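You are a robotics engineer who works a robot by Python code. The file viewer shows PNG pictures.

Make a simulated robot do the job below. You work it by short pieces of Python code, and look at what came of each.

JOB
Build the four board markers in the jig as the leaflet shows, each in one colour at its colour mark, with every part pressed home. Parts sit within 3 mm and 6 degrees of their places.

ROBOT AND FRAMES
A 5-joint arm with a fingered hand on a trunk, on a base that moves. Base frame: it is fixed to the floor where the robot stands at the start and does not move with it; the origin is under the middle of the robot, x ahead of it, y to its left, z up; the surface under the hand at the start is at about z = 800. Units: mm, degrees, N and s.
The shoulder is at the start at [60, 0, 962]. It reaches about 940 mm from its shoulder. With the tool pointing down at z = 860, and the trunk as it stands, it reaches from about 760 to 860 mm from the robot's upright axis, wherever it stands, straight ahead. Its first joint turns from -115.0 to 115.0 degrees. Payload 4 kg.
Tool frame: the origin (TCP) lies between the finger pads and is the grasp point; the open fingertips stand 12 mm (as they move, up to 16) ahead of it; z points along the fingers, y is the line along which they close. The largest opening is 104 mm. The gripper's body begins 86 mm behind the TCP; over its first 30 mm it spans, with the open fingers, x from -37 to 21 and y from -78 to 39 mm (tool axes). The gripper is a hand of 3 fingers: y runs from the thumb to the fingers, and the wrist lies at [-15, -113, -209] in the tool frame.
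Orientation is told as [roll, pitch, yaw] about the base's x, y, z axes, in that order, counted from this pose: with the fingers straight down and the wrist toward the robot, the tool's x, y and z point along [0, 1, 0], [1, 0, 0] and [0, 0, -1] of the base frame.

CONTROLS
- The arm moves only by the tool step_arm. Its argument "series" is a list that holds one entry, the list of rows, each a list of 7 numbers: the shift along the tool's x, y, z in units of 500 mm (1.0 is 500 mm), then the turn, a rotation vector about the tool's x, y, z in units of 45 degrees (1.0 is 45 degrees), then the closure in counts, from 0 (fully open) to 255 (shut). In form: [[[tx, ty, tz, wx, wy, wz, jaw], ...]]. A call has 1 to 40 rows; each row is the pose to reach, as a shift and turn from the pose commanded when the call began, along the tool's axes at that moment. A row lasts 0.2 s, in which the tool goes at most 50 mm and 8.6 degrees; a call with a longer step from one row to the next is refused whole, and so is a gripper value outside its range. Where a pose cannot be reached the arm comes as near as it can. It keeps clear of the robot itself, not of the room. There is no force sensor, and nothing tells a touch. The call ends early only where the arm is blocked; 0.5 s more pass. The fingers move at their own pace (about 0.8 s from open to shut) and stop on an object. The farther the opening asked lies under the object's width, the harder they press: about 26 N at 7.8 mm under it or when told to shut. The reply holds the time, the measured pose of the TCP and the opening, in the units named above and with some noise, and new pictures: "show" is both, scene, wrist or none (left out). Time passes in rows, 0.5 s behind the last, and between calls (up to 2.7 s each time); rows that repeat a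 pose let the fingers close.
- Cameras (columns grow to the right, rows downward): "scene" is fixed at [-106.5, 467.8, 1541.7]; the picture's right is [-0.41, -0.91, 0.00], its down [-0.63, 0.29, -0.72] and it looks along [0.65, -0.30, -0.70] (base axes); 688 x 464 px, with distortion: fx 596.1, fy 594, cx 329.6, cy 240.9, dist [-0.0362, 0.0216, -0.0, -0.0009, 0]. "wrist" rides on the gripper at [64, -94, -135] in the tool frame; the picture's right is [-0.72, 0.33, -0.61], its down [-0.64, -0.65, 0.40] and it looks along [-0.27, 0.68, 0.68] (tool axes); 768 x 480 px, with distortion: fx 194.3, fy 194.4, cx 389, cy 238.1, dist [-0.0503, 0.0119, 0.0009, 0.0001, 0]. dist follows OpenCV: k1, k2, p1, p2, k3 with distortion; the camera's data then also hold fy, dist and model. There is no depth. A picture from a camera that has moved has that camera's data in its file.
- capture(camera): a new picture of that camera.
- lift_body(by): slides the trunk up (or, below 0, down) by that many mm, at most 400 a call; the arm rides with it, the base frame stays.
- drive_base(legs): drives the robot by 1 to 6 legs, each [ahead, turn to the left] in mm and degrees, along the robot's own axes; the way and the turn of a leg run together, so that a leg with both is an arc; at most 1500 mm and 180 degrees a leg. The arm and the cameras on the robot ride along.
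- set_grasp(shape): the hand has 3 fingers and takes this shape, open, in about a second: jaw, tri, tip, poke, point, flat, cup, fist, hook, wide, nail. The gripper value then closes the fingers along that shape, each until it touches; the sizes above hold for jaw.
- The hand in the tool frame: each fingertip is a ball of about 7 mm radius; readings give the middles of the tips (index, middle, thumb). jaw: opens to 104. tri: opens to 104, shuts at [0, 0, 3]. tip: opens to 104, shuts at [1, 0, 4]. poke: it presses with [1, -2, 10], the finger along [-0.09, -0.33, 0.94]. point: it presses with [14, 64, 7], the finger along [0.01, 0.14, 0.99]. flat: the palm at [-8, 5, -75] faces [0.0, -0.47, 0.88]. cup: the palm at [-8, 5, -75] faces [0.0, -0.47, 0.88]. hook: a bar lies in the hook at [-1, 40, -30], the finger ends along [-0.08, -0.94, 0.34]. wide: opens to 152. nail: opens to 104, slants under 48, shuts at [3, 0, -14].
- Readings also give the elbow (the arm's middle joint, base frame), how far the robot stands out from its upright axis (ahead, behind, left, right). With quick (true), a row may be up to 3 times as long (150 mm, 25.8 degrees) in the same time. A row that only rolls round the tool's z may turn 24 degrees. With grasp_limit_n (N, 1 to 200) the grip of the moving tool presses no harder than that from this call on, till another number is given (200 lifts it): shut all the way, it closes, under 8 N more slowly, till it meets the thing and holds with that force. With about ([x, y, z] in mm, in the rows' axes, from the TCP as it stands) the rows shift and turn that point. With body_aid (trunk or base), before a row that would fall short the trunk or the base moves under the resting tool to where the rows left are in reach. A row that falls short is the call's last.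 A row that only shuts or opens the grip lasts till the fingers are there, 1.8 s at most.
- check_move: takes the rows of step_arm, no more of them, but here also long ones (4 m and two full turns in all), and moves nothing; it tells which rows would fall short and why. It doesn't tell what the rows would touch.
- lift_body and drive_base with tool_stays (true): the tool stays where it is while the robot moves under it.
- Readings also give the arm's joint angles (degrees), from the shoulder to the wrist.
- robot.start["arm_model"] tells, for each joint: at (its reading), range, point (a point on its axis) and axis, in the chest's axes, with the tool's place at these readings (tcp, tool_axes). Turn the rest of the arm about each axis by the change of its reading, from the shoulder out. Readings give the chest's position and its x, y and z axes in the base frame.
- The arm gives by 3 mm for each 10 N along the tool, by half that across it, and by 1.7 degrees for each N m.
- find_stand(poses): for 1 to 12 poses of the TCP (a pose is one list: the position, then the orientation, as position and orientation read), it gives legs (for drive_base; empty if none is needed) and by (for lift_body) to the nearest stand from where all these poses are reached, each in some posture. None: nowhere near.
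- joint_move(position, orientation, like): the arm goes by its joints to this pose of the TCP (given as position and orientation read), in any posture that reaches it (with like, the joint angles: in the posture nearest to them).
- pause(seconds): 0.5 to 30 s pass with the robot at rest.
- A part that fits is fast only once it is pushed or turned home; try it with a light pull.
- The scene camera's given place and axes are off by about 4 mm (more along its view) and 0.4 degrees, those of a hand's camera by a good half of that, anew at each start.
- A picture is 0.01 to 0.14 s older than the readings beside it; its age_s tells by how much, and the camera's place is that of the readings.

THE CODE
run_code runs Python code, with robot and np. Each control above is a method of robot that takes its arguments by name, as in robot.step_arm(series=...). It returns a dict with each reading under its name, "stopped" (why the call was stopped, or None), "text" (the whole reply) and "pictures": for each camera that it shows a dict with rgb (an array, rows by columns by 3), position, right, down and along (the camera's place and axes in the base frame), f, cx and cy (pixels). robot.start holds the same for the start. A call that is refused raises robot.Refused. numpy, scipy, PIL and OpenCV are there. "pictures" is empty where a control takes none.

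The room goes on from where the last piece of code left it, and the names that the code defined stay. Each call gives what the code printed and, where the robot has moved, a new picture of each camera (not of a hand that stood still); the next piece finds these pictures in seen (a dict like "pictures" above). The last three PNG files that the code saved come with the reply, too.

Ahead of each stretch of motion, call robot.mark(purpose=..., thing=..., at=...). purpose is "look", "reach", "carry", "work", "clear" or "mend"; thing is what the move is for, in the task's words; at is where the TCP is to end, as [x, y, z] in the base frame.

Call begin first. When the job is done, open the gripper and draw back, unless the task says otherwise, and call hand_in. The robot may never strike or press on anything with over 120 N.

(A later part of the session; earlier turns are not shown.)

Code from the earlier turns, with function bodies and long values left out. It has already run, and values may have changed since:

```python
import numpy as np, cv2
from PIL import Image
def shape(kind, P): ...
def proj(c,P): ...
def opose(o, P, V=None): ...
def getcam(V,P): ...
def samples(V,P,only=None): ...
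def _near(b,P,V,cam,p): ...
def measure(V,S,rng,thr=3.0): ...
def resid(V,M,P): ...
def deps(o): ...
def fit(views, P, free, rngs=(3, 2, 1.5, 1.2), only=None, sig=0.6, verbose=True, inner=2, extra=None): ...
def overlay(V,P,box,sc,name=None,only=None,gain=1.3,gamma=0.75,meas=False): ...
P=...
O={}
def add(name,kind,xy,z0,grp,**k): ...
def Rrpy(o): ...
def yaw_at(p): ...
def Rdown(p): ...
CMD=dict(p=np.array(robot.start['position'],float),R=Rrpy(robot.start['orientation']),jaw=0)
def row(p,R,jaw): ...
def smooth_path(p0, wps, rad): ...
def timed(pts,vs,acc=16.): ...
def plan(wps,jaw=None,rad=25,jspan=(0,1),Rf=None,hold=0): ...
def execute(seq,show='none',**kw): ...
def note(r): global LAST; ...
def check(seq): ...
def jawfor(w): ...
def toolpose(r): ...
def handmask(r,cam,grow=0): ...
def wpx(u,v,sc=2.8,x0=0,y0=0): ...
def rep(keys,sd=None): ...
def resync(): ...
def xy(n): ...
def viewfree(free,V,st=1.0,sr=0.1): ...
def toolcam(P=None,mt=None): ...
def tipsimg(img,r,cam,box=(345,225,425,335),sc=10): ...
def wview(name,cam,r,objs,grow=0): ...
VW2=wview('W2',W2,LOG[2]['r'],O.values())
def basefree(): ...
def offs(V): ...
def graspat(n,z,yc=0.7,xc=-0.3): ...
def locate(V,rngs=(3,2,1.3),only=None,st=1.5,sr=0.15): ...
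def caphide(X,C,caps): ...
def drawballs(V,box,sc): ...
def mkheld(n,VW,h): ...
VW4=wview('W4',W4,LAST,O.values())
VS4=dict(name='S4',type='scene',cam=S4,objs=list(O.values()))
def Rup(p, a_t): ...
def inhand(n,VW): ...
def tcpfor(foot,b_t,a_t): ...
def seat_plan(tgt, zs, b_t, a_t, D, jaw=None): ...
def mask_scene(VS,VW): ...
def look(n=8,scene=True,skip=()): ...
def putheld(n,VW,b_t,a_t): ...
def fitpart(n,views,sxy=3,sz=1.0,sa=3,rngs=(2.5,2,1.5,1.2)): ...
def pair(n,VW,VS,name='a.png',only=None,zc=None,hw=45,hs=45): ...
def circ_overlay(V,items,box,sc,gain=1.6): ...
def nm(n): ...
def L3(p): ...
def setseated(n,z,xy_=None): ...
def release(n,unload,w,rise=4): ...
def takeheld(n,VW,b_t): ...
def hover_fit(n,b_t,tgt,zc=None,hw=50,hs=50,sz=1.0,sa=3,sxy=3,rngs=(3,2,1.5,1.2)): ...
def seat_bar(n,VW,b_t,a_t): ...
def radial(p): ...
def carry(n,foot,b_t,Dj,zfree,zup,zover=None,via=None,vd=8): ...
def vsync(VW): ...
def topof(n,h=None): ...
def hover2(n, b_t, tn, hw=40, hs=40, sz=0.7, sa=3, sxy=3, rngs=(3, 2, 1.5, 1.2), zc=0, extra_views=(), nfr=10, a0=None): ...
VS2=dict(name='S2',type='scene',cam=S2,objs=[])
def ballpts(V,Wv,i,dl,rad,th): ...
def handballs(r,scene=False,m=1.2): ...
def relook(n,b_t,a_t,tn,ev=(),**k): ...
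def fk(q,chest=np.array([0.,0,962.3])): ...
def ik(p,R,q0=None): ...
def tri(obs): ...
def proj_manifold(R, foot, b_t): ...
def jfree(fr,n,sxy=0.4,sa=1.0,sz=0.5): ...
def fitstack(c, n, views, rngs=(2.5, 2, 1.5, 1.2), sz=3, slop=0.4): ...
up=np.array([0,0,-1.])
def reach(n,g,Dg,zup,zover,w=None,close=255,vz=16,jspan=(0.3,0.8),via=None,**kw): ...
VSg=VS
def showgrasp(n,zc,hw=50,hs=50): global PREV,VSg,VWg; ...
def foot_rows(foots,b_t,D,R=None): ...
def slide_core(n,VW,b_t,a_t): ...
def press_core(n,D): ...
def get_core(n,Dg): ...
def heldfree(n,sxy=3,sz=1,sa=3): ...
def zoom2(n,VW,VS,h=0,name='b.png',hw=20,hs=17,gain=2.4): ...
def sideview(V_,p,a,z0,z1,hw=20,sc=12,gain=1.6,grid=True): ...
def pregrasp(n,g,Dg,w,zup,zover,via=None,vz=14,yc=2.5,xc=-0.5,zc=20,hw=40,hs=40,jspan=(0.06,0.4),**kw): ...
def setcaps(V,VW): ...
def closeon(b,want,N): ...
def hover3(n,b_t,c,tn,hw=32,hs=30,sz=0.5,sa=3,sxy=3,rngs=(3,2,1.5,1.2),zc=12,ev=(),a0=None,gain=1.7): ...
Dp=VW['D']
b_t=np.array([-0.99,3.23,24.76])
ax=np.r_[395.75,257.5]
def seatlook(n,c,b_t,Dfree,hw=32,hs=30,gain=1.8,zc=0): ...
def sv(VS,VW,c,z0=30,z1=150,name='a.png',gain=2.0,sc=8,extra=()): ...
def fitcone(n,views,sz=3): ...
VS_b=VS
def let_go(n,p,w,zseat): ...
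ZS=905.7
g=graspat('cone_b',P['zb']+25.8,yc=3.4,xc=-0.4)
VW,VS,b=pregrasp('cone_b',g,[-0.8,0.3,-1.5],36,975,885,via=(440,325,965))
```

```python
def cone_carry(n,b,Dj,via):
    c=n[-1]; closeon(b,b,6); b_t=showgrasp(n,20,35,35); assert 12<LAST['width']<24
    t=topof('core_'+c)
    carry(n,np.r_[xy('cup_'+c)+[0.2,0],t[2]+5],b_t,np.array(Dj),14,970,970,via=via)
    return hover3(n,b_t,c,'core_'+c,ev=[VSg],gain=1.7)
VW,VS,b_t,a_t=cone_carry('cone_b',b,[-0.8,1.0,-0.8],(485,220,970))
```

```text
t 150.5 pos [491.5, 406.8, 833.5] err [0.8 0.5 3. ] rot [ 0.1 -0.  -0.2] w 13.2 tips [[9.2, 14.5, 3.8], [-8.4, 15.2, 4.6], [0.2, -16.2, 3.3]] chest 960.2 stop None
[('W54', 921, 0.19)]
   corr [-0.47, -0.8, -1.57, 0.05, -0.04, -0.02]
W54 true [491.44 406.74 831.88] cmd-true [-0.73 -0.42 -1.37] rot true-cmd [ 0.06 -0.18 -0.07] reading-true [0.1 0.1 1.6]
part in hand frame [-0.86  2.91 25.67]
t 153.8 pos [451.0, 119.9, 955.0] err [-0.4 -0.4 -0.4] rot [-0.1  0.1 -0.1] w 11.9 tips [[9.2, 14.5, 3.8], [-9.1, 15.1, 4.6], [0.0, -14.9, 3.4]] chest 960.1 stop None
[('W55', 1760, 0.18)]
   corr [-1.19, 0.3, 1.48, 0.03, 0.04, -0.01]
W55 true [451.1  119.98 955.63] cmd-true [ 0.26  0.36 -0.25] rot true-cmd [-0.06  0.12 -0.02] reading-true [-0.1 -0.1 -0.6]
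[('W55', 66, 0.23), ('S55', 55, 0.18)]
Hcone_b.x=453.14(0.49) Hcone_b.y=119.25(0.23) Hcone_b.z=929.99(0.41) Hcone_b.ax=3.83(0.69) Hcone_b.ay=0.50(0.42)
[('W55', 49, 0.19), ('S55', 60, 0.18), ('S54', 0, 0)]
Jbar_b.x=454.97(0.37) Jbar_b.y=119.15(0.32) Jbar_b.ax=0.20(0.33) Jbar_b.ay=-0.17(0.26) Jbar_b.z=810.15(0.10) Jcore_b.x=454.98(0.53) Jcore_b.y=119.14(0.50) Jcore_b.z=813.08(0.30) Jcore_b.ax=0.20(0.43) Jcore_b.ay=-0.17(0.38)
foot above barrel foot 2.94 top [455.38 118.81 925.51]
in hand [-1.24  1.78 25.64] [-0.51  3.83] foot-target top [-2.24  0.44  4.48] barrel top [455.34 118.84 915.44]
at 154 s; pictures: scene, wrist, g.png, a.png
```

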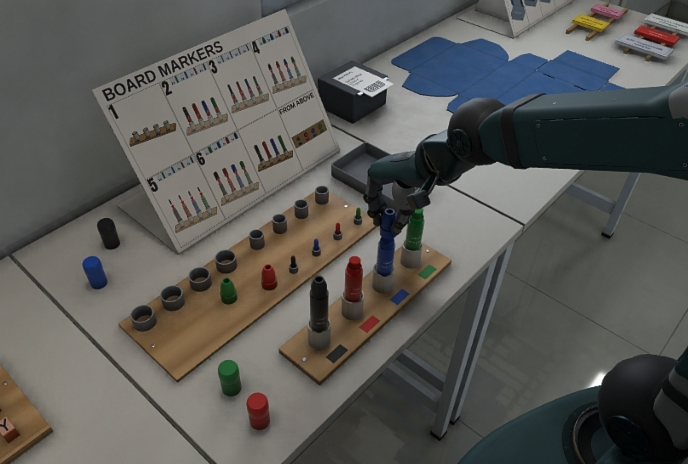

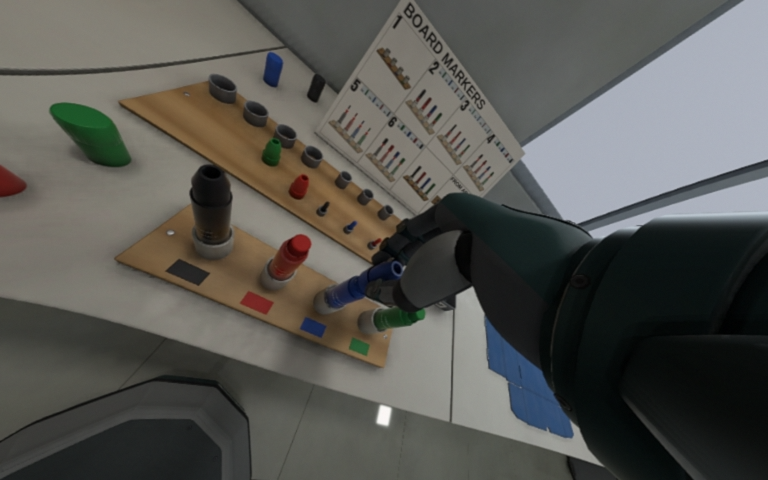

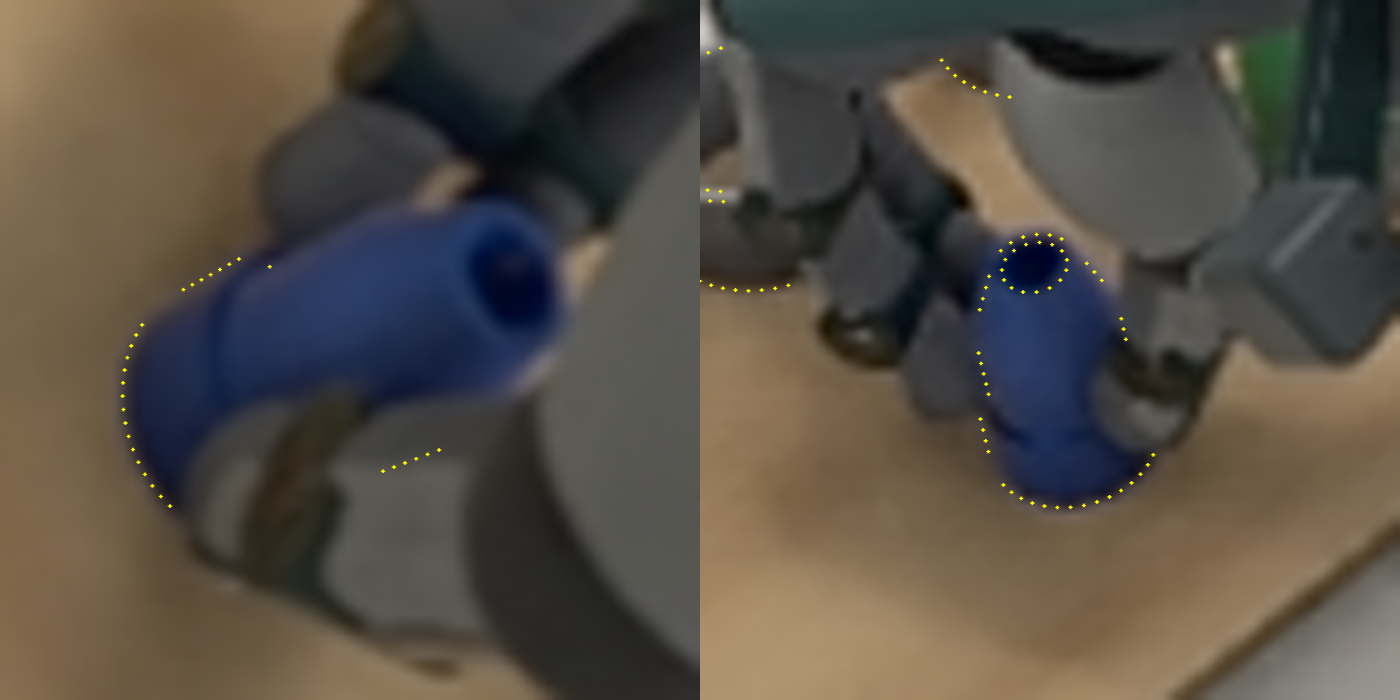

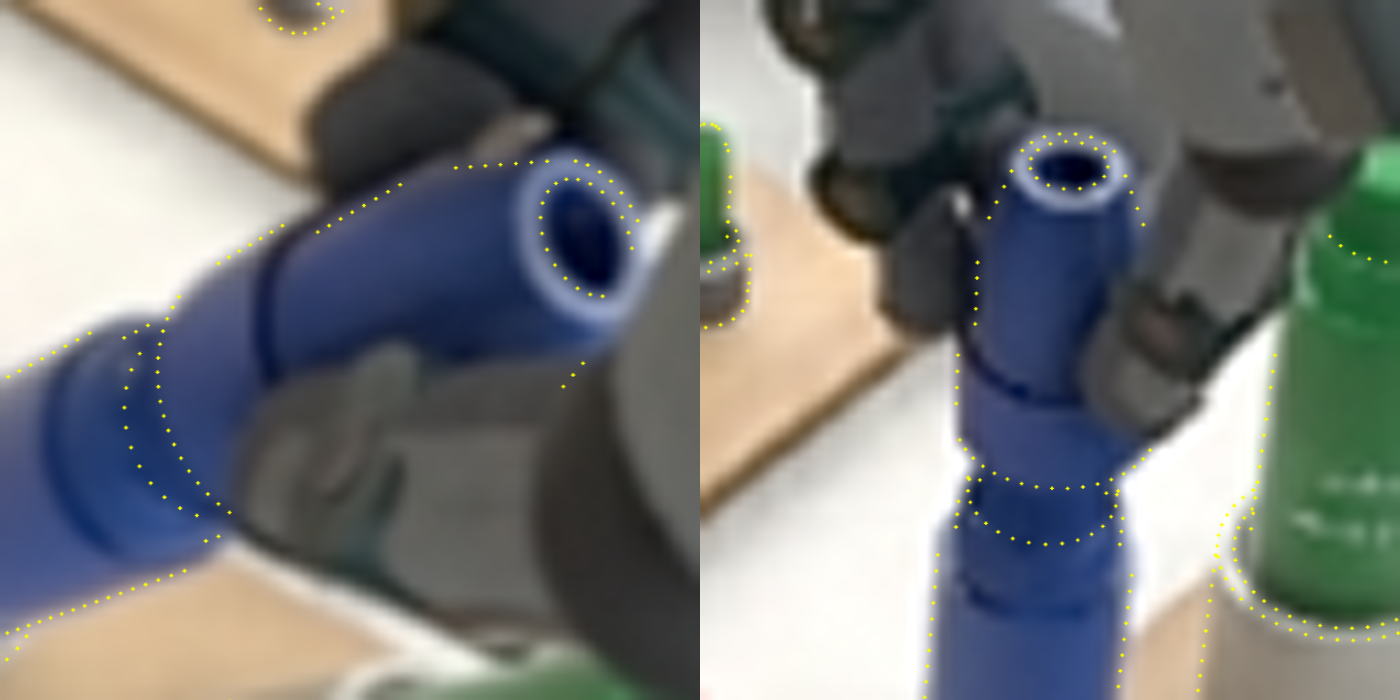

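```python
def cone_seat(n,VW,b_t,a_t,dD):
    c=n[-1]; m=topof('bar_'+c); m[:2]=(m[:2]+xy('cup_'+c))/2; D=VW['D']+dD
    robot.mark(purpose='work',thing=nm(n),at=L3(np.r_[m[:2],ZS+25]))
    G=b_t+a_t*19; G[2]=b_t[2]; off=np.r_[(CMD['R']@(b_t-G))[:2],0]*0.35
    execute(foot_rows([m+off+[0,0,z] for z in(11,5,0.5,-4)],b_t,D))
    V,S=seatlook(n,c,b_t,D); sv(S,V,c,name='b.png',gain=1.7)
    if V['D'][2]<D[2]-2.0: print('NOT ON'); return None
    D2=np.r_[V['D'][:2],max(V['D'][2],D[2]-0.6)]
    execute(foot_rows([np.r_[m[:2]-0.3*radial(m)[:2],z] for z in(907,903,899.5,896.2)],G,D2),grasp_limit_n=20)
    V,S=seatlook(n,c,G,D2); P[O[n]['id']+'.z']=ZS+0.5; fitcone(n,[V,S]); return V,S,G,D2,m
def cone_pull(n,res):
    V0,S0_,G,D2,m=res; c=n[-1]
    execute(foot_rows([np.r_[m[:2]+0.5*radial(m)[:2],z] for z in(903,909.5)],G,D2),grasp_limit_n=10)
    V,S=seatlook(n,c,G,D2); sv(S,V,c,extra=(S0_,V0),gain=1.7); return V,S
res=cone_seat('cone_b',VW,b_t,a_t,np.array([-0.55,0,-0.3]))
if res is not None:
    sv(res[1],res[0],'b',gain=1.7)
    if P['Hcone_b.z']<ZS+1.1: V,S=cone_pull('cone_b',res)
```

```text
t 155.0 pos [453.1, 119.6, 938.6] err [ 0.7 -0.5  2.1] rot [-0.1  0.1 -0. ] w 12.0 tips [[9.2, 14.5, 3.8], [-8.9, 16.6, 3.9], [0.0, -14.9, 3.4]] chest 960.1 stop None
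[('W56', 1790, 0.18)]
   corr [0.12, -0.02, 1.23, 0.01, -0.11, 0.1]
W56 true [452.58 119.76 937.3 ] cmd-true [-0.18  0.32 -0.78] rot true-cmd [-0.1   0.08  0.03] reading-true [ 0.5 -0.2  1.3]
deflection [-0.1   0.04  0.22] foot by hand [454.62 119.02 911.67]
t 156.2 pos [453.5, 119.4, 928.4] err [ 2.1 -0.5  7.3] rot [ 0.1 -0.6 -0. ] w 13.2 tips [[8.9, 10.7, 3.5], [-9.7, 14.5, 4.1], [-0.4, -14.5, 2.7]] chest 963.3 stop None
[('W57', 1797, 0.2)]
   corr [-2.0, -0.62, -0.26, 0.0, 0.03, -0.0]
W57 true [453.59 119.81 929.57] cmd-true [-2.2   0.05 -8.51] rot true-cmd [-0.01 -0.63  0.09] reading-true [-0.1 -0.4 -1.2]
deflection [2.02 0.27 7.73] foot by hand [456.9  119.23 903.93]
[('W57', 84, 0.18), ('S57', 69, 0.14)]
Jbar_b.x=454.92(0.36) Jbar_b.y=118.94(0.28) Jbar_b.ax=0.88(0.35) Jbar_b.ay=-0.18(0.21) Jbar_b.z=810.15(0.10) Hcone_b.x=456.42(0.57) Hcone_b.y=118.63(0.25) Hcone_b.z=906.58(0.69) Hcone_b.ax=0.93(0.57) Hcone_b.ay=-0.03(0.40)
foot above barrel foot 96.43 top [457.11 118.61 948.71]
t 157.1 pos [453.5, 120.0, 935.1] err [ 1.3 -0.1  0.7] rot [-0.   0.1 -0. ] w 13.7 tips [[8.6, 12.9, 4.2], [-9.5, 16.3, 4.1], [0.3, -15.1, 3.1]] chest 962.6 stop None
[('W58', 1792, 0.2)]
   corr [-1.45, 0.22, 0.49, 0.01, -0.05, 0.06]
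W58 true [452.95 119.2  934.72] cmd-true [-0.79  0.89 -0.35] rot true-cmd [-0.14 -0.03  0.03] reading-true [0.6 0.8 0.4]
deflection [ 0.61 -0.57 -0.42] foot by hand [456.26 118.62 909.08]
at 157 s; pictures: scene, wrist, b.png, a.png
```

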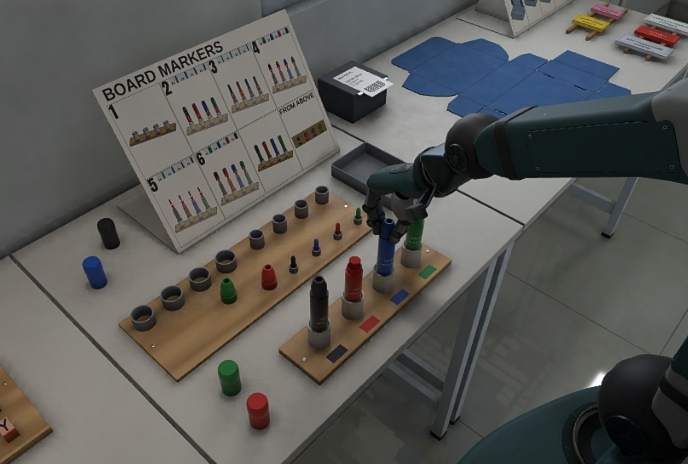

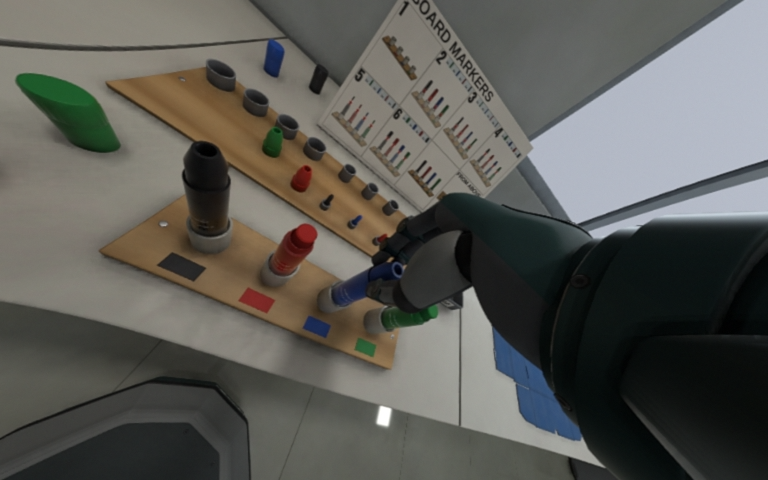

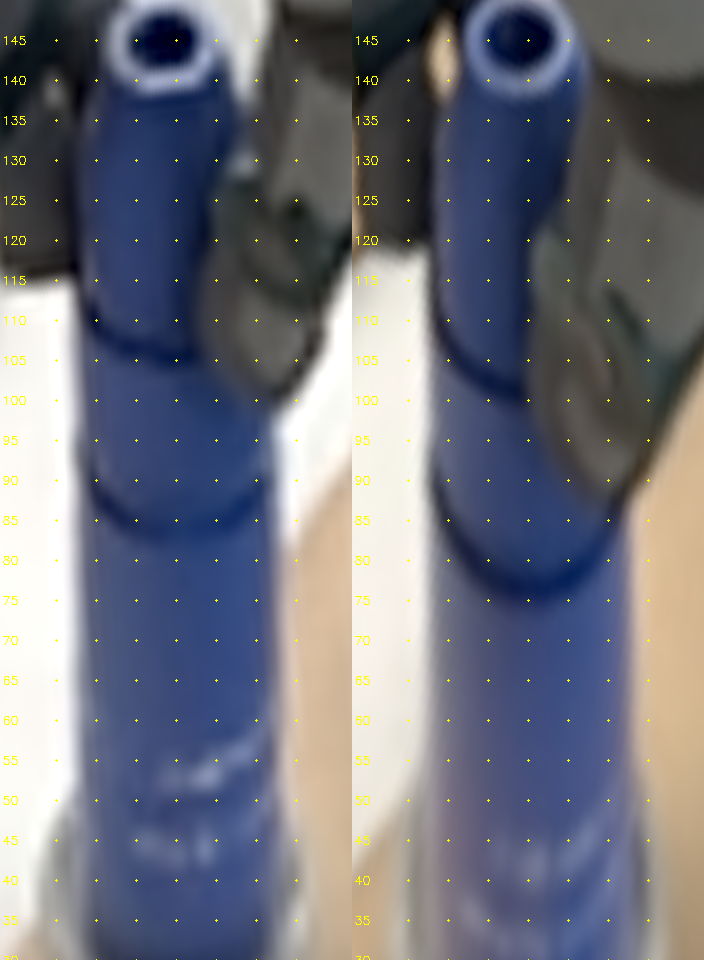

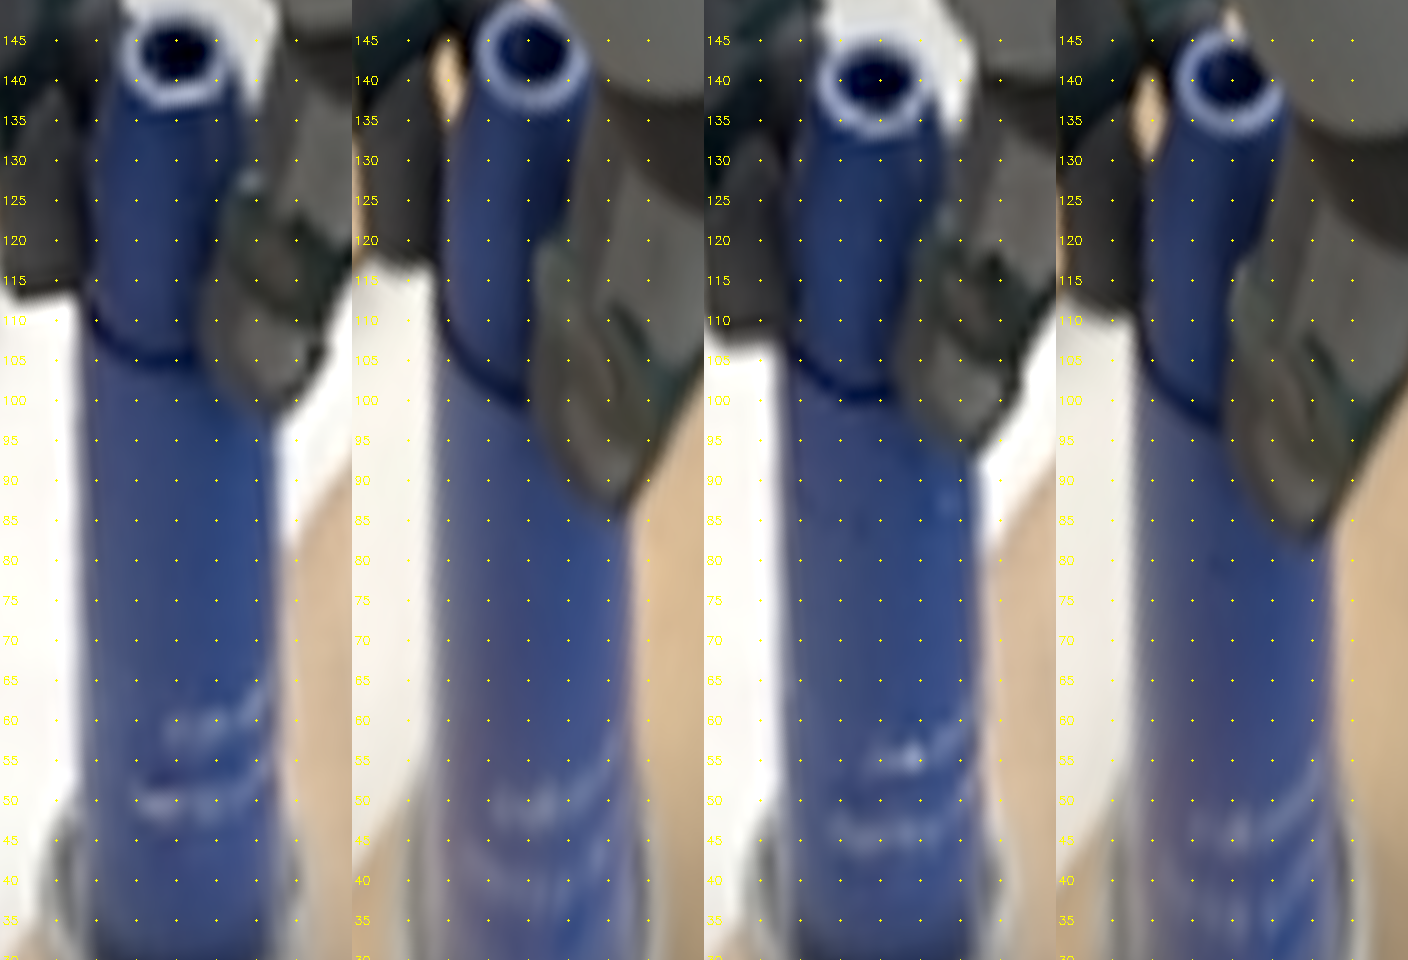

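```python
let_go('cone_b',CMD['p']+[-0.7,0,-3.8],36,ZS)
g=graspat('cone_r',P['zb']+25.8,yc=3.4,xc=-0.6)
VW,VS,b=pregrasp('cone_r',g,[-0.8,0.4,-1.2],36,975,885,via=(500,200,968))
fitstack('b','cone_b',[VW,VS],slop=0.2)
assert np.linalg.norm(b-[-0.6,3.4,25.8])<3
```

```text
t 158.8 pos [451.1, 120.4, 934.0] err [-0.4  0.3  0.4] rot [ 0.   0.2 -0.1] w 35.1 tips [[8.8, 24.4, 3.6], [-8.0, 25.2, 4.3], [0.0, -26.4, 1.7]] chest 962.7 stop None
t 161.6 pos [532.0, 285.8, 831.4] err [ 1.7 -0.2  0.6] rot [ 0.1 -0.  -0.3] w 35.1 tips [[8.8, 24.4, 3.6], [-8.0, 25.2, 4.3], [0.0, -26.4, 1.7]] chest 962.7 stop None
[('W59', 1253, 0.18)]
   corr [-1.43, 0.65, -0.17, 0.17, 0.05, 0.04]
W59 true [531.34 285.25 831.15] cmd-true [-1.02  0.73 -0.34] rot true-cmd [ 0.12 -0.03 -0.31] reading-true [0.7 0.5 0.2]
[('W59', 51, 0.25), ('S59', 52, 0.23)]
part in hand frame [-0.04  3.33 24.94]
[('W59', 0, 0), ('S59', 27, 0.11)]
Jbar_b.x=454.97(0.38) Jbar_b.y=119.20(0.37) Jbar_b.ax=-0.11(0.73) Jbar_b.ay=-0.20(0.53) Jbar_b.z=810.15(0.10) Jcone_b.x=454.78(1.23) Jcone_b.y=118.86(0.83) Jcone_b.z=905.70(3.00) Jcone_b.ax=-0.11(0.82) Jcone_b.ay=-0.20(0.65)
foot above barrel foot 95.55 top [454.7  118.71 947.84]
at 162 s; pictures: scene, wrist, g.png
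```

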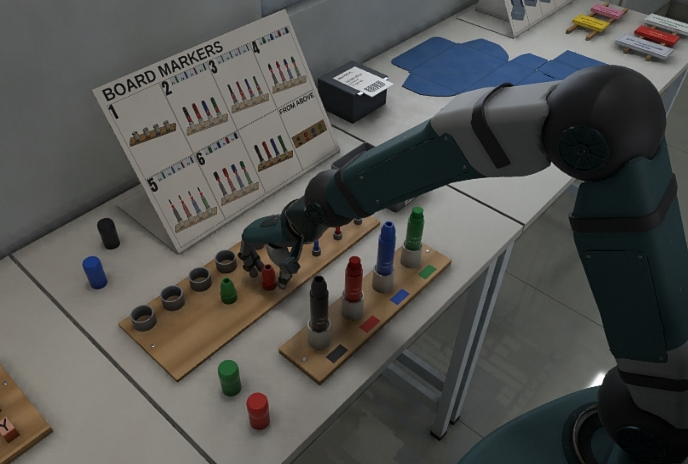

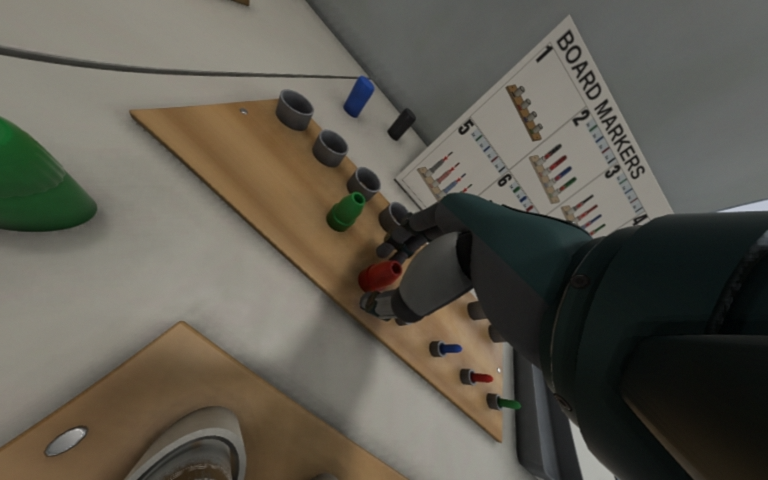

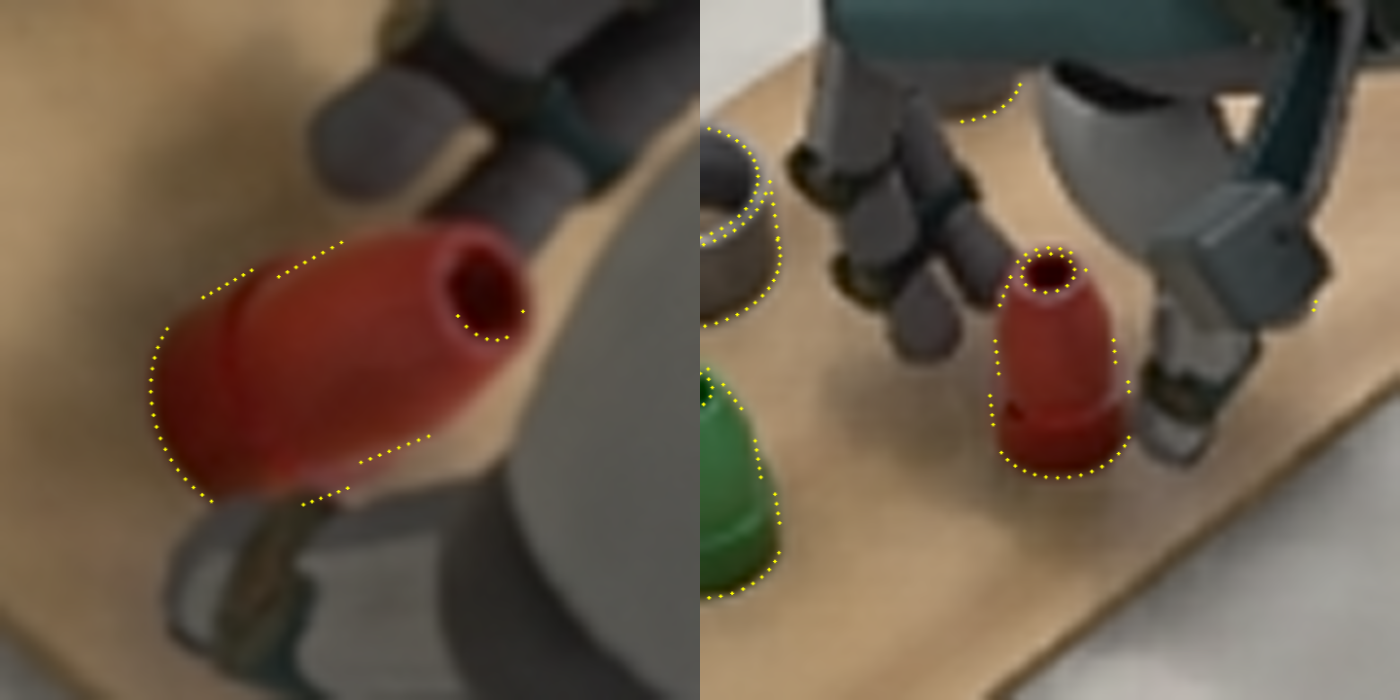

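```python
def bodyballs(tips):
    B=handballs(dict(fingertips=tips),False,m=0)
    ex=[(np.array([-3,20,-92.]),24,np.array([-10,-60,-130.]),30),(np.array([-10,-60,-130.]),32,np.array([-15,-113,-209.]),48),(np.array([67,-101,-142.]),21,np.array([67,-101,-143.]),21),(np.array([62,-104,-152.]),10,np.array([10,-88,-160.]),11)]
    E=[]
    for a,ra,b,rb in ex:
        for f in np.linspace(0,1,max(2,int(np.linalg.norm(b-a)/8))): E.append(np.r_[a*(1-f)+b*f,ra*(1-f)+rb*f])
    return B,np.array(E)
def clearance(seq,skip=(),held=None):
    out={}; poses=[(CMD['p'],CMD['R'],CMD['jaw'])]+list(seq); fine=[]
    for (p0,R0,j0),(p1,R1,j1) in zip(poses[:-1],poses[1:]):
        for f in np.linspace(0,1,max(2,int(np.linalg.norm(p1-p0)/5)+1)): fine.append((p0*(1-f)+p1*f,R0 if f<.5 else R1,min(j0,j1)))
    obs=[]
    for n,o in O.items():
        if o.get('held') or o.get('gone') or n in skip: continue
        p,a=opose(o,P)
        for r1,z1,r2,z2 in shape(o['kind'],P)[0]: obs.append((n,p[0],p[1],p[2]+z1,p[2]+z2+(2.6 if o['kind']=='nib' else 0),max(r1,r2)))
    A=np.array([o[1:] for o in obs])
    for p,R,j in fine:
        w=max(104*(1-j/255),LAST['width'] if j==255 else 0); B,E=bodyballs([[9,w/2+7,4],[-9,w/2+7,4],[0,-w/2-8.5,3]])
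        for nm_,Q in(('fingers',B),('body',E))+((('held',held),) if held is not None else ()):
            C=p+Q[:,:3]@R.T
            dh=np.maximum(np.hypot(C[:,None,0]-A[None,:,0],C[:,None,1]-A[None,:,1])-A[None,:,4],0); dz=np.maximum(np.maximum(C[:,None,2]-A[None,:,3],A[None,:,2]-C[:,None,2]),0)
            d=np.hypot(dh,dz)-Q[:,3:4]; k=np.unravel_index(d.argmin(),d.shape)
            if nm_ not in out or d[k]<out[nm_][0]: out[nm_]=(round(float(d[k]),1),obs[k[1]][0],L3(p))
    return out
ims=[]
for S_,W_ in[(VS,VW),(VS4,VW4),(VS2,VW2)]:
    getcam(W_,P); B,E=bodyballs(W_['r']['fingertips']); Q=np.r_[B,E]; T=dict(S_,objs=[]); T['caps']=np.c_[W_['_pt']+Q[:,:3]@W_['_Rt'].T,Q[:,3]]
    c=np.round(proj(getcam(S_,P),W_['_pt']+W_['_Rt']@[10,-50,-100])[0]).astype(int); im=drawballs(T,np.array([c[0]-58,c[1]-65,c[0]+58,c[1]+65]),4)
    T['caps']=T['caps'][len(B)+24:]; im2=drawballs(T,np.array([c[0]-58,c[1]-65,c[0]+58,c[1]+65]),4); ims.append(np.vstack([im,im2]))
Image.fromarray(np.hstack(ims)).save('a.png')
print(clearance([(CMD['p'],CMD['R'],CMD['jaw'])],skip=['cone_r']))
t=np.r_[xy('cup_r'),931.]; q=tcpfor(t,np.array([-1,2,25.]),up); p0=CMD['p']
seq=plan([(p0+[0,0,14],16,2),(np.r_[p0[:2],972],30,35),(np.r_[q[:2],972],45,10),(q,8)])
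print(clearance(seq,skip=['cone_r'],held=np.array([[-1,2,13,13.]])))
```

```text
{'fingers': (29.2, 'hb_b', [530.0, 286.0, 831.0]), 'body': (16.8, 'cone_k', [530.0, 286.0, 831.0])}
{'fingers': (22.9, 'core_r', [423.0, 189.0, 956.0]), 'body': (16.8, 'cone_k', [530.0, 286.0, 831.0]), 'held': (3.4, 'core_r', [423.0, 189.0, 956.0])}
at 162 s; pictures: a.png
```

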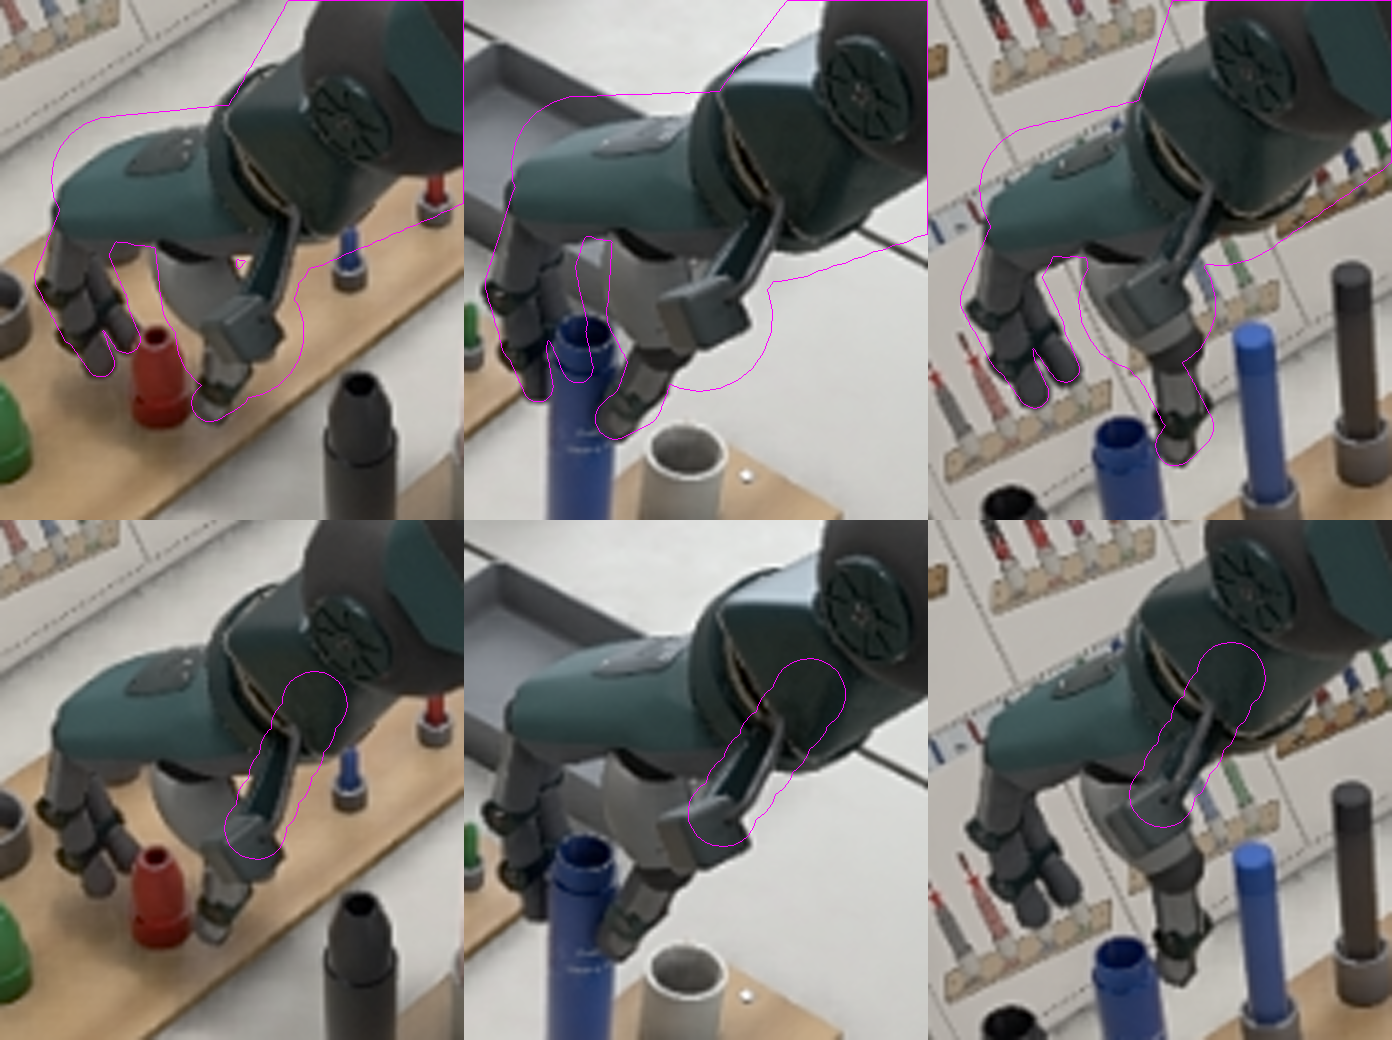

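```python
def safe(seq,skip=(),held=None,mb=5,mf=2,mh=2):
    c=clearance(seq,skip,held); print('clear',c)
    assert c['body'][0]>=mb and c['fingers'][0]>=mf and c.get('held',(9,))[0]>=mh, 'too close'
    return seq
def reach(n,g,Dg,zup,zover,w=None,close=None,vz=16,jspan=(0.3,0.8),via=None,skip=(),dry=False,Rf=None,**kw):
    p0=CMD['p'].copy(); q=g+Dg
    vias=[] if via is None else [(np.array(v,float),45,60) for v in np.atleast_2d(via)]
    wps=[(np.r_[p0[:2],zup],30,min(18,max(zup-p0[2]-8,1)))]+vias+[(np.r_[q[:2],zover],45,12),(q,vz)]
    seq=plan(wps,jaw=None if w is None else jawfor(w),jspan=jspan,Rf=Rf)
    if dry: print(clearance(seq,skip=[n,*skip])); return seq
    safe(seq,skip=[n,*skip]); robot.mark(purpose='reach',thing=nm(n),at=L3(g))
    return execute(seq,**kw)
HELD=dict(cone=np.array([[-1,2,14,13.]]),nib=np.array([[0,4,22,5.]]),cap=np.array([[0,3,28,14.],[0,3,10,14]]))
def carry(n,foot,b_t,Dj,zfree,zup,zover=None,via=None,vd=8,skip=(),dry=False):
    p0=CMD['p'].copy(); q=tcpfor(foot,b_t,np.array([0,0,-1.]))+Dj
    wps=[(p0+[0,0,zfree],16,2),(np.r_[p0[:2],zup],36,max(min(zup-p0[2]-zfree,45),1))]
    if via is not None: wps+=[(np.array(v,float),45,60) for v in np.atleast_2d(via)]
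    wps+=[(np.r_[q[:2],zover or zup],45,10),(q,vd)]
    seq=plan(wps); k=O[n]['kind']; H=HELD[k].copy(); H[0,2]=b_t[2]-H[0,3]
    sk=[n,*skip]+(['hn_'+n[-1]] if k=='nib' else [])
    if dry: print(clearance(seq,sk,H)); return seq
    safe(seq,sk,H,mh=1); robot.mark(purpose='carry',thing=nm(n),at=L3(np.r_[foot[:2],foot[2]+b_t[2]]))
    return execute(seq)
VW,VS,b_t,a_t=cone_carry('cone_r',b,[-0.6,0.6,-1.2],None)
```

```text
t 163.0 pos [532.0, 285.7, 831.8] err [ 1.7 -0.3  1. ] rot [ 0.1 -0.  -0.3] w 13.6 tips [[9.3, 13.7, 4.2], [-9.1, 14.5, 4.1], [0.0, -16.4, 3.3]] chest 962.7 stop None
[('W60', 1216, 0.17)]
   corr [-1.41, 0.63, -0.04, 0.17, 0.03, 0.04]
W60 true [531.3  285.13 831.61] cmd-true [-0.99  0.86 -0.79] rot true-cmd [ 0.13 -0.06 -0.32] reading-true [0.7 0.6 0.2]
part in hand frame [ 0.05  3.42 25.39]
clear {'fingers': (18.2, 'core_r', [422.0, 188.0, 956.0]), 'body': (16.8, 'cone_k', [530.0, 286.0, 831.0]), 'held': (3.8, 'core_r', [422.0, 188.0, 956.0])}
t 165.4 pos [422.1, 187.6, 957.7] err [0.3 0.  1.9] rot [-0.  -0.1  0. ] w 14.2 tips [[9.3, 13.0, 4.3], [-9.1, 14.5, 4.1], [0.0, -16.4, 3.3]] chest 962.7 stop None
[('W61', 1334, 0.17)]
   corr [-0.08, 0.74, -0.32, 0.13, -0.03, 0.08]
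W61 true [421.92 187.16 957.45] cmd-true [-0.11  0.4  -1.65] rot true-cmd [-0.08 -0.1   0.12] reading-true [0.2 0.4 0.2]
[('W61', 70, 0.25), ('S61', 60, 0.18)]
Hcone_r.x=422.68(0.41) Hcone_r.y=188.56(0.20) Hcone_r.z=932.16(0.38) Hcone_r.ax=4.32(0.62) Hcone_r.ay=-1.40(0.38)
[('W61', 51, 0.12), ('S61', 60, 0.2), ('S60', 96, 0.19)]
Jbar_r.x=425.27(0.36) Jbar_r.y=188.38(0.27) Jbar_r.ax=0.41(0.26) Jbar_r.ay=0.05(0.20) Jbar_r.z=810.14(0.10) Jcore_r.x=425.29(0.52) Jcore_r.y=188.39(0.47) Jcore_r.z=814.18(0.28) Jcore_r.ax=0.41(0.33) Jcore_r.ay=-0.01(0.28)
foot above barrel foot 4.04 top [426.09 188.37 926.61]
in hand [ 0.94  1.28 25.29] [-3.1  3.3] foot-target top [-3.41  0.19  5.56] barrel top [426.03 188.47 915.44]
at 165 s; pictures: scene, wrist, g.png, a.png
```

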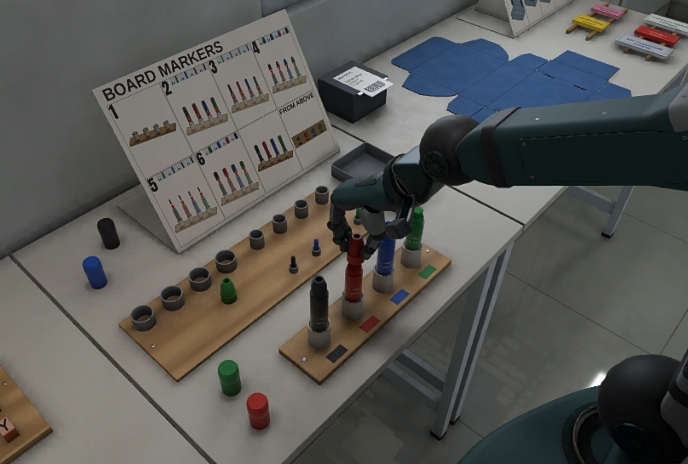

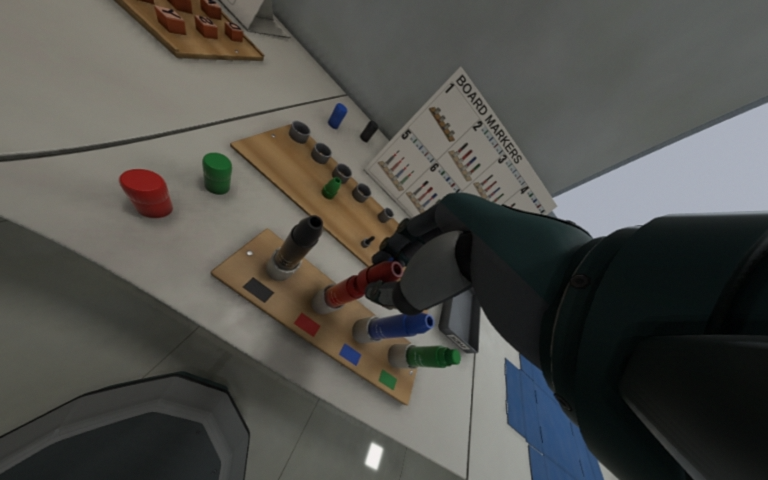

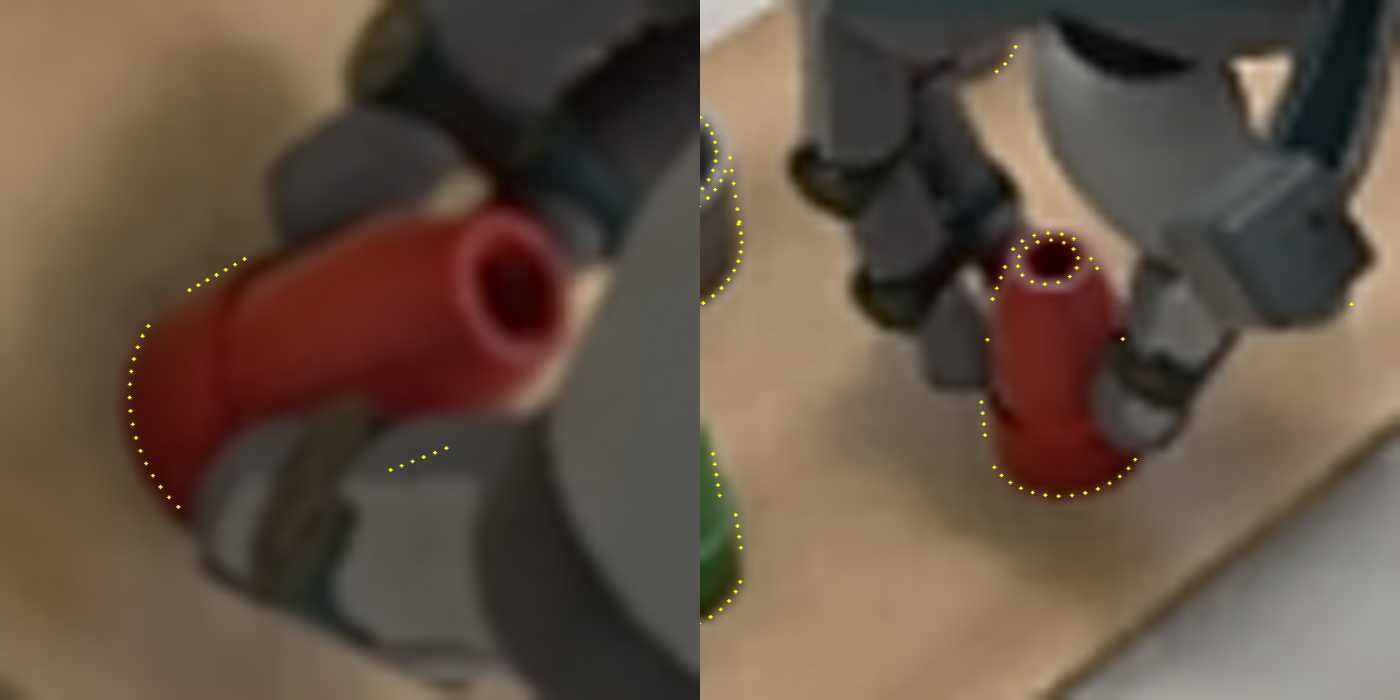

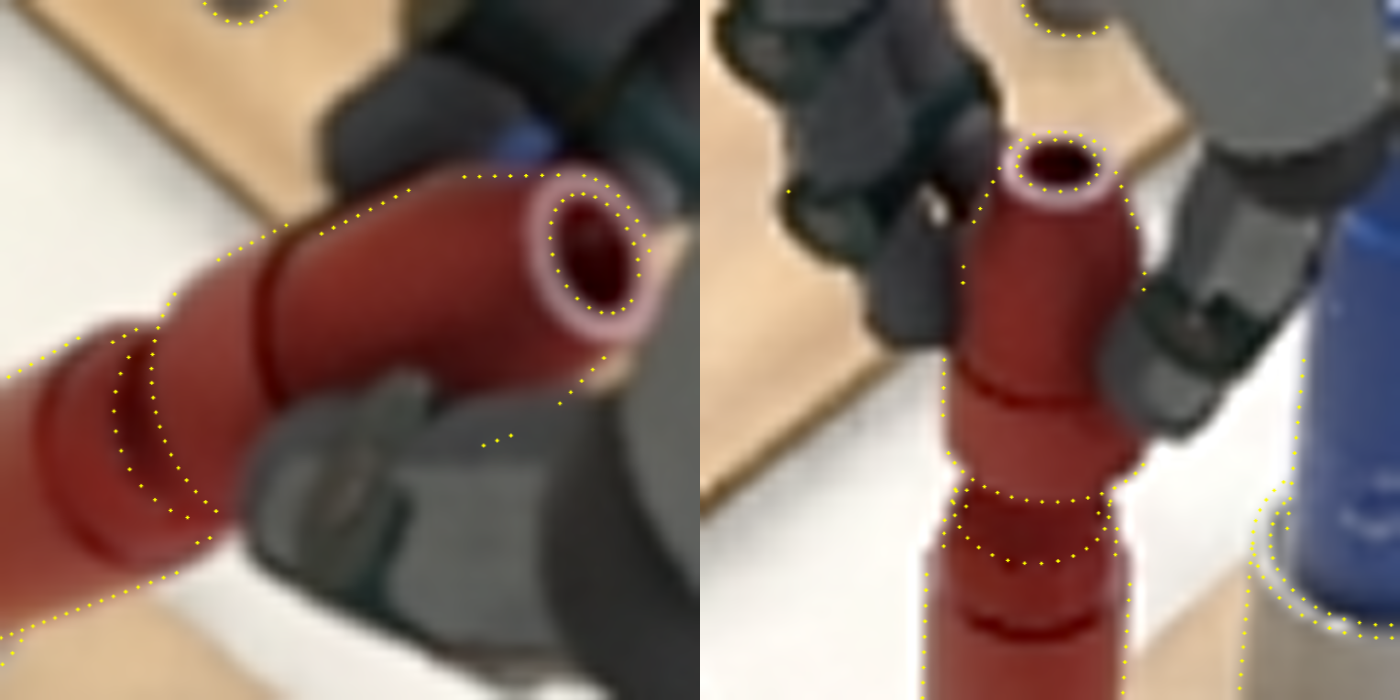

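```python
def cone_seat(n,VW,b_t,a_t,dD):
    c=n[-1]; m=topof('bar_'+c); m[:2]=(m[:2]+xy('cup_'+c))/2; D=VW['D']+dD
    robot.mark(purpose='work',thing=nm(n),at=L3(np.r_[m[:2],ZS+25]))
    G=b_t+a_t*19; G[2]=b_t[2]; off=np.r_[(CMD['R']@(b_t-G))[:2],0]*0.35
    execute(foot_rows([m+off+[0,0,z] for z in(12.5,7,1,-4)],b_t,D))
    V,S=seatlook(n,c,b_t,D); sv(S,V,c,name='b.png',gain=1.7)
    if V['D'][2]<D[2]-2.0: print('NOT ON'); return None
    D2=np.r_[V['D'][:2],max(V['D'][2],D[2]-0.6)]
    execute(foot_rows([np.r_[m[:2]-k*radial(m)[:2],z] for z,k in((907,0.2),(903,0.5),(899.5,0.9),(896.2,1.2))],G,D2),grasp_limit_n=20)
    V,S=seatlook(n,c,G,D2); P[O[n]['id']+'.z']=ZS+0.5; fitcone(n,[V,S]); return V,S,G,D2,m
res=cone_seat('cone_r',VW,b_t+[-0.1,0.3,0],a_t,np.array([-0.4,0,0.1]))
if res is not None:
    sv(res[1],res[0],'r',gain=1.7)
    if P['Hcone_r.z']<ZS+1.2: V,S=cone_pull('cone_r',res)
```

```text
t 166.7 pos [423.8, 186.8, 936.9] err [ 0.2 -0.8  1.7] rot [-0.1 -0.   0.1] w 14.2 tips [[9.3, 13.0, 4.3], [-9.1, 14.5, 4.1], [0.0, -16.4, 3.3]] chest 962.7 stop None
[('W62', 1447, 0.18)]
   corr [-0.73, -0.72, 0.65, 0.09, 0.05, 0.12]
W62 true [423.65 187.48 936.59] cmd-true [-0.08  0.11 -1.42] rot true-cmd [-0.13 -0.1   0.21] reading-true [ 0.1 -0.7  0.3]
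deflection [-0.43  0.28 -0.13] foot by hand [424.73 188.91 911.3 ]
t 167.9 pos [422.9, 186.7, 930.4] err [ 0.9 -0.4 10.3] rot [ 0.3 -0.9  0.2] w 13.0 tips [[8.7, 12.6, 4.4], [-9.1, 14.5, 4.1], [-1.9, -15.9, 3.0]] chest 962.0 stop None
[('W63', 1457, 0.19)]
   corr [-0.76, -1.71, 0.37, -0.01, 0.04, 0.03]
W63 true [423.52 186.97 928.96] cmd-true [-1.51  0.09 -8.9 ] rot true-cmd [ 0.18 -0.9   0.2 ] reading-true [-0.6 -0.3  1.4]
deflection [1.43 0.02 7.48] foot by hand [426.02 187.94 903.68]
[('W63', 98, 0.18), ('S63', 79, 0.15)]
Jbar_r.x=425.22(0.36) Jbar_r.y=188.36(0.25) Jbar_r.ax=0.06(0.29) Jbar_r.ay=-0.17(0.18) Jbar_r.z=810.15(0.10) Hcone_r.x=425.28(0.45) Hcone_r.y=188.02(0.20) Hcone_r.z=905.84(0.52) Hcone_r.ax=0.19(0.55) Hcone_r.ay=0.06(0.35)
foot above barrel foot 95.69 top [425.42 188.07 947.98]
t 169.2 pos [423.2, 187.8, 934.5] err [-0.3 -0.   1.1] rot [ 0.1 -0.  -0.2] w 12.4 tips [[9.0, 13.0, 3.5], [-9.7, 12.7, 4.0], [0.2, -16.3, 2.9]] chest 962.7 stop None
[('W64', 1440, 0.19)]
   corr [-0.91, -0.53, 0.73, 0.1, -0.01, -0.02]
W64 true [423.71 187.36 934.53] cmd-true [-0.19  0.48 -1.16] rot true-cmd [ 0.11 -0.09 -0.14] reading-true [-0.5  0.4 -0. ]
deflection [ 0.11 -0.37 -0.26] foot by hand [426.21 188.32 909.24]
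at 169 s; pictures: scene, wrist, b.png, a.png
```

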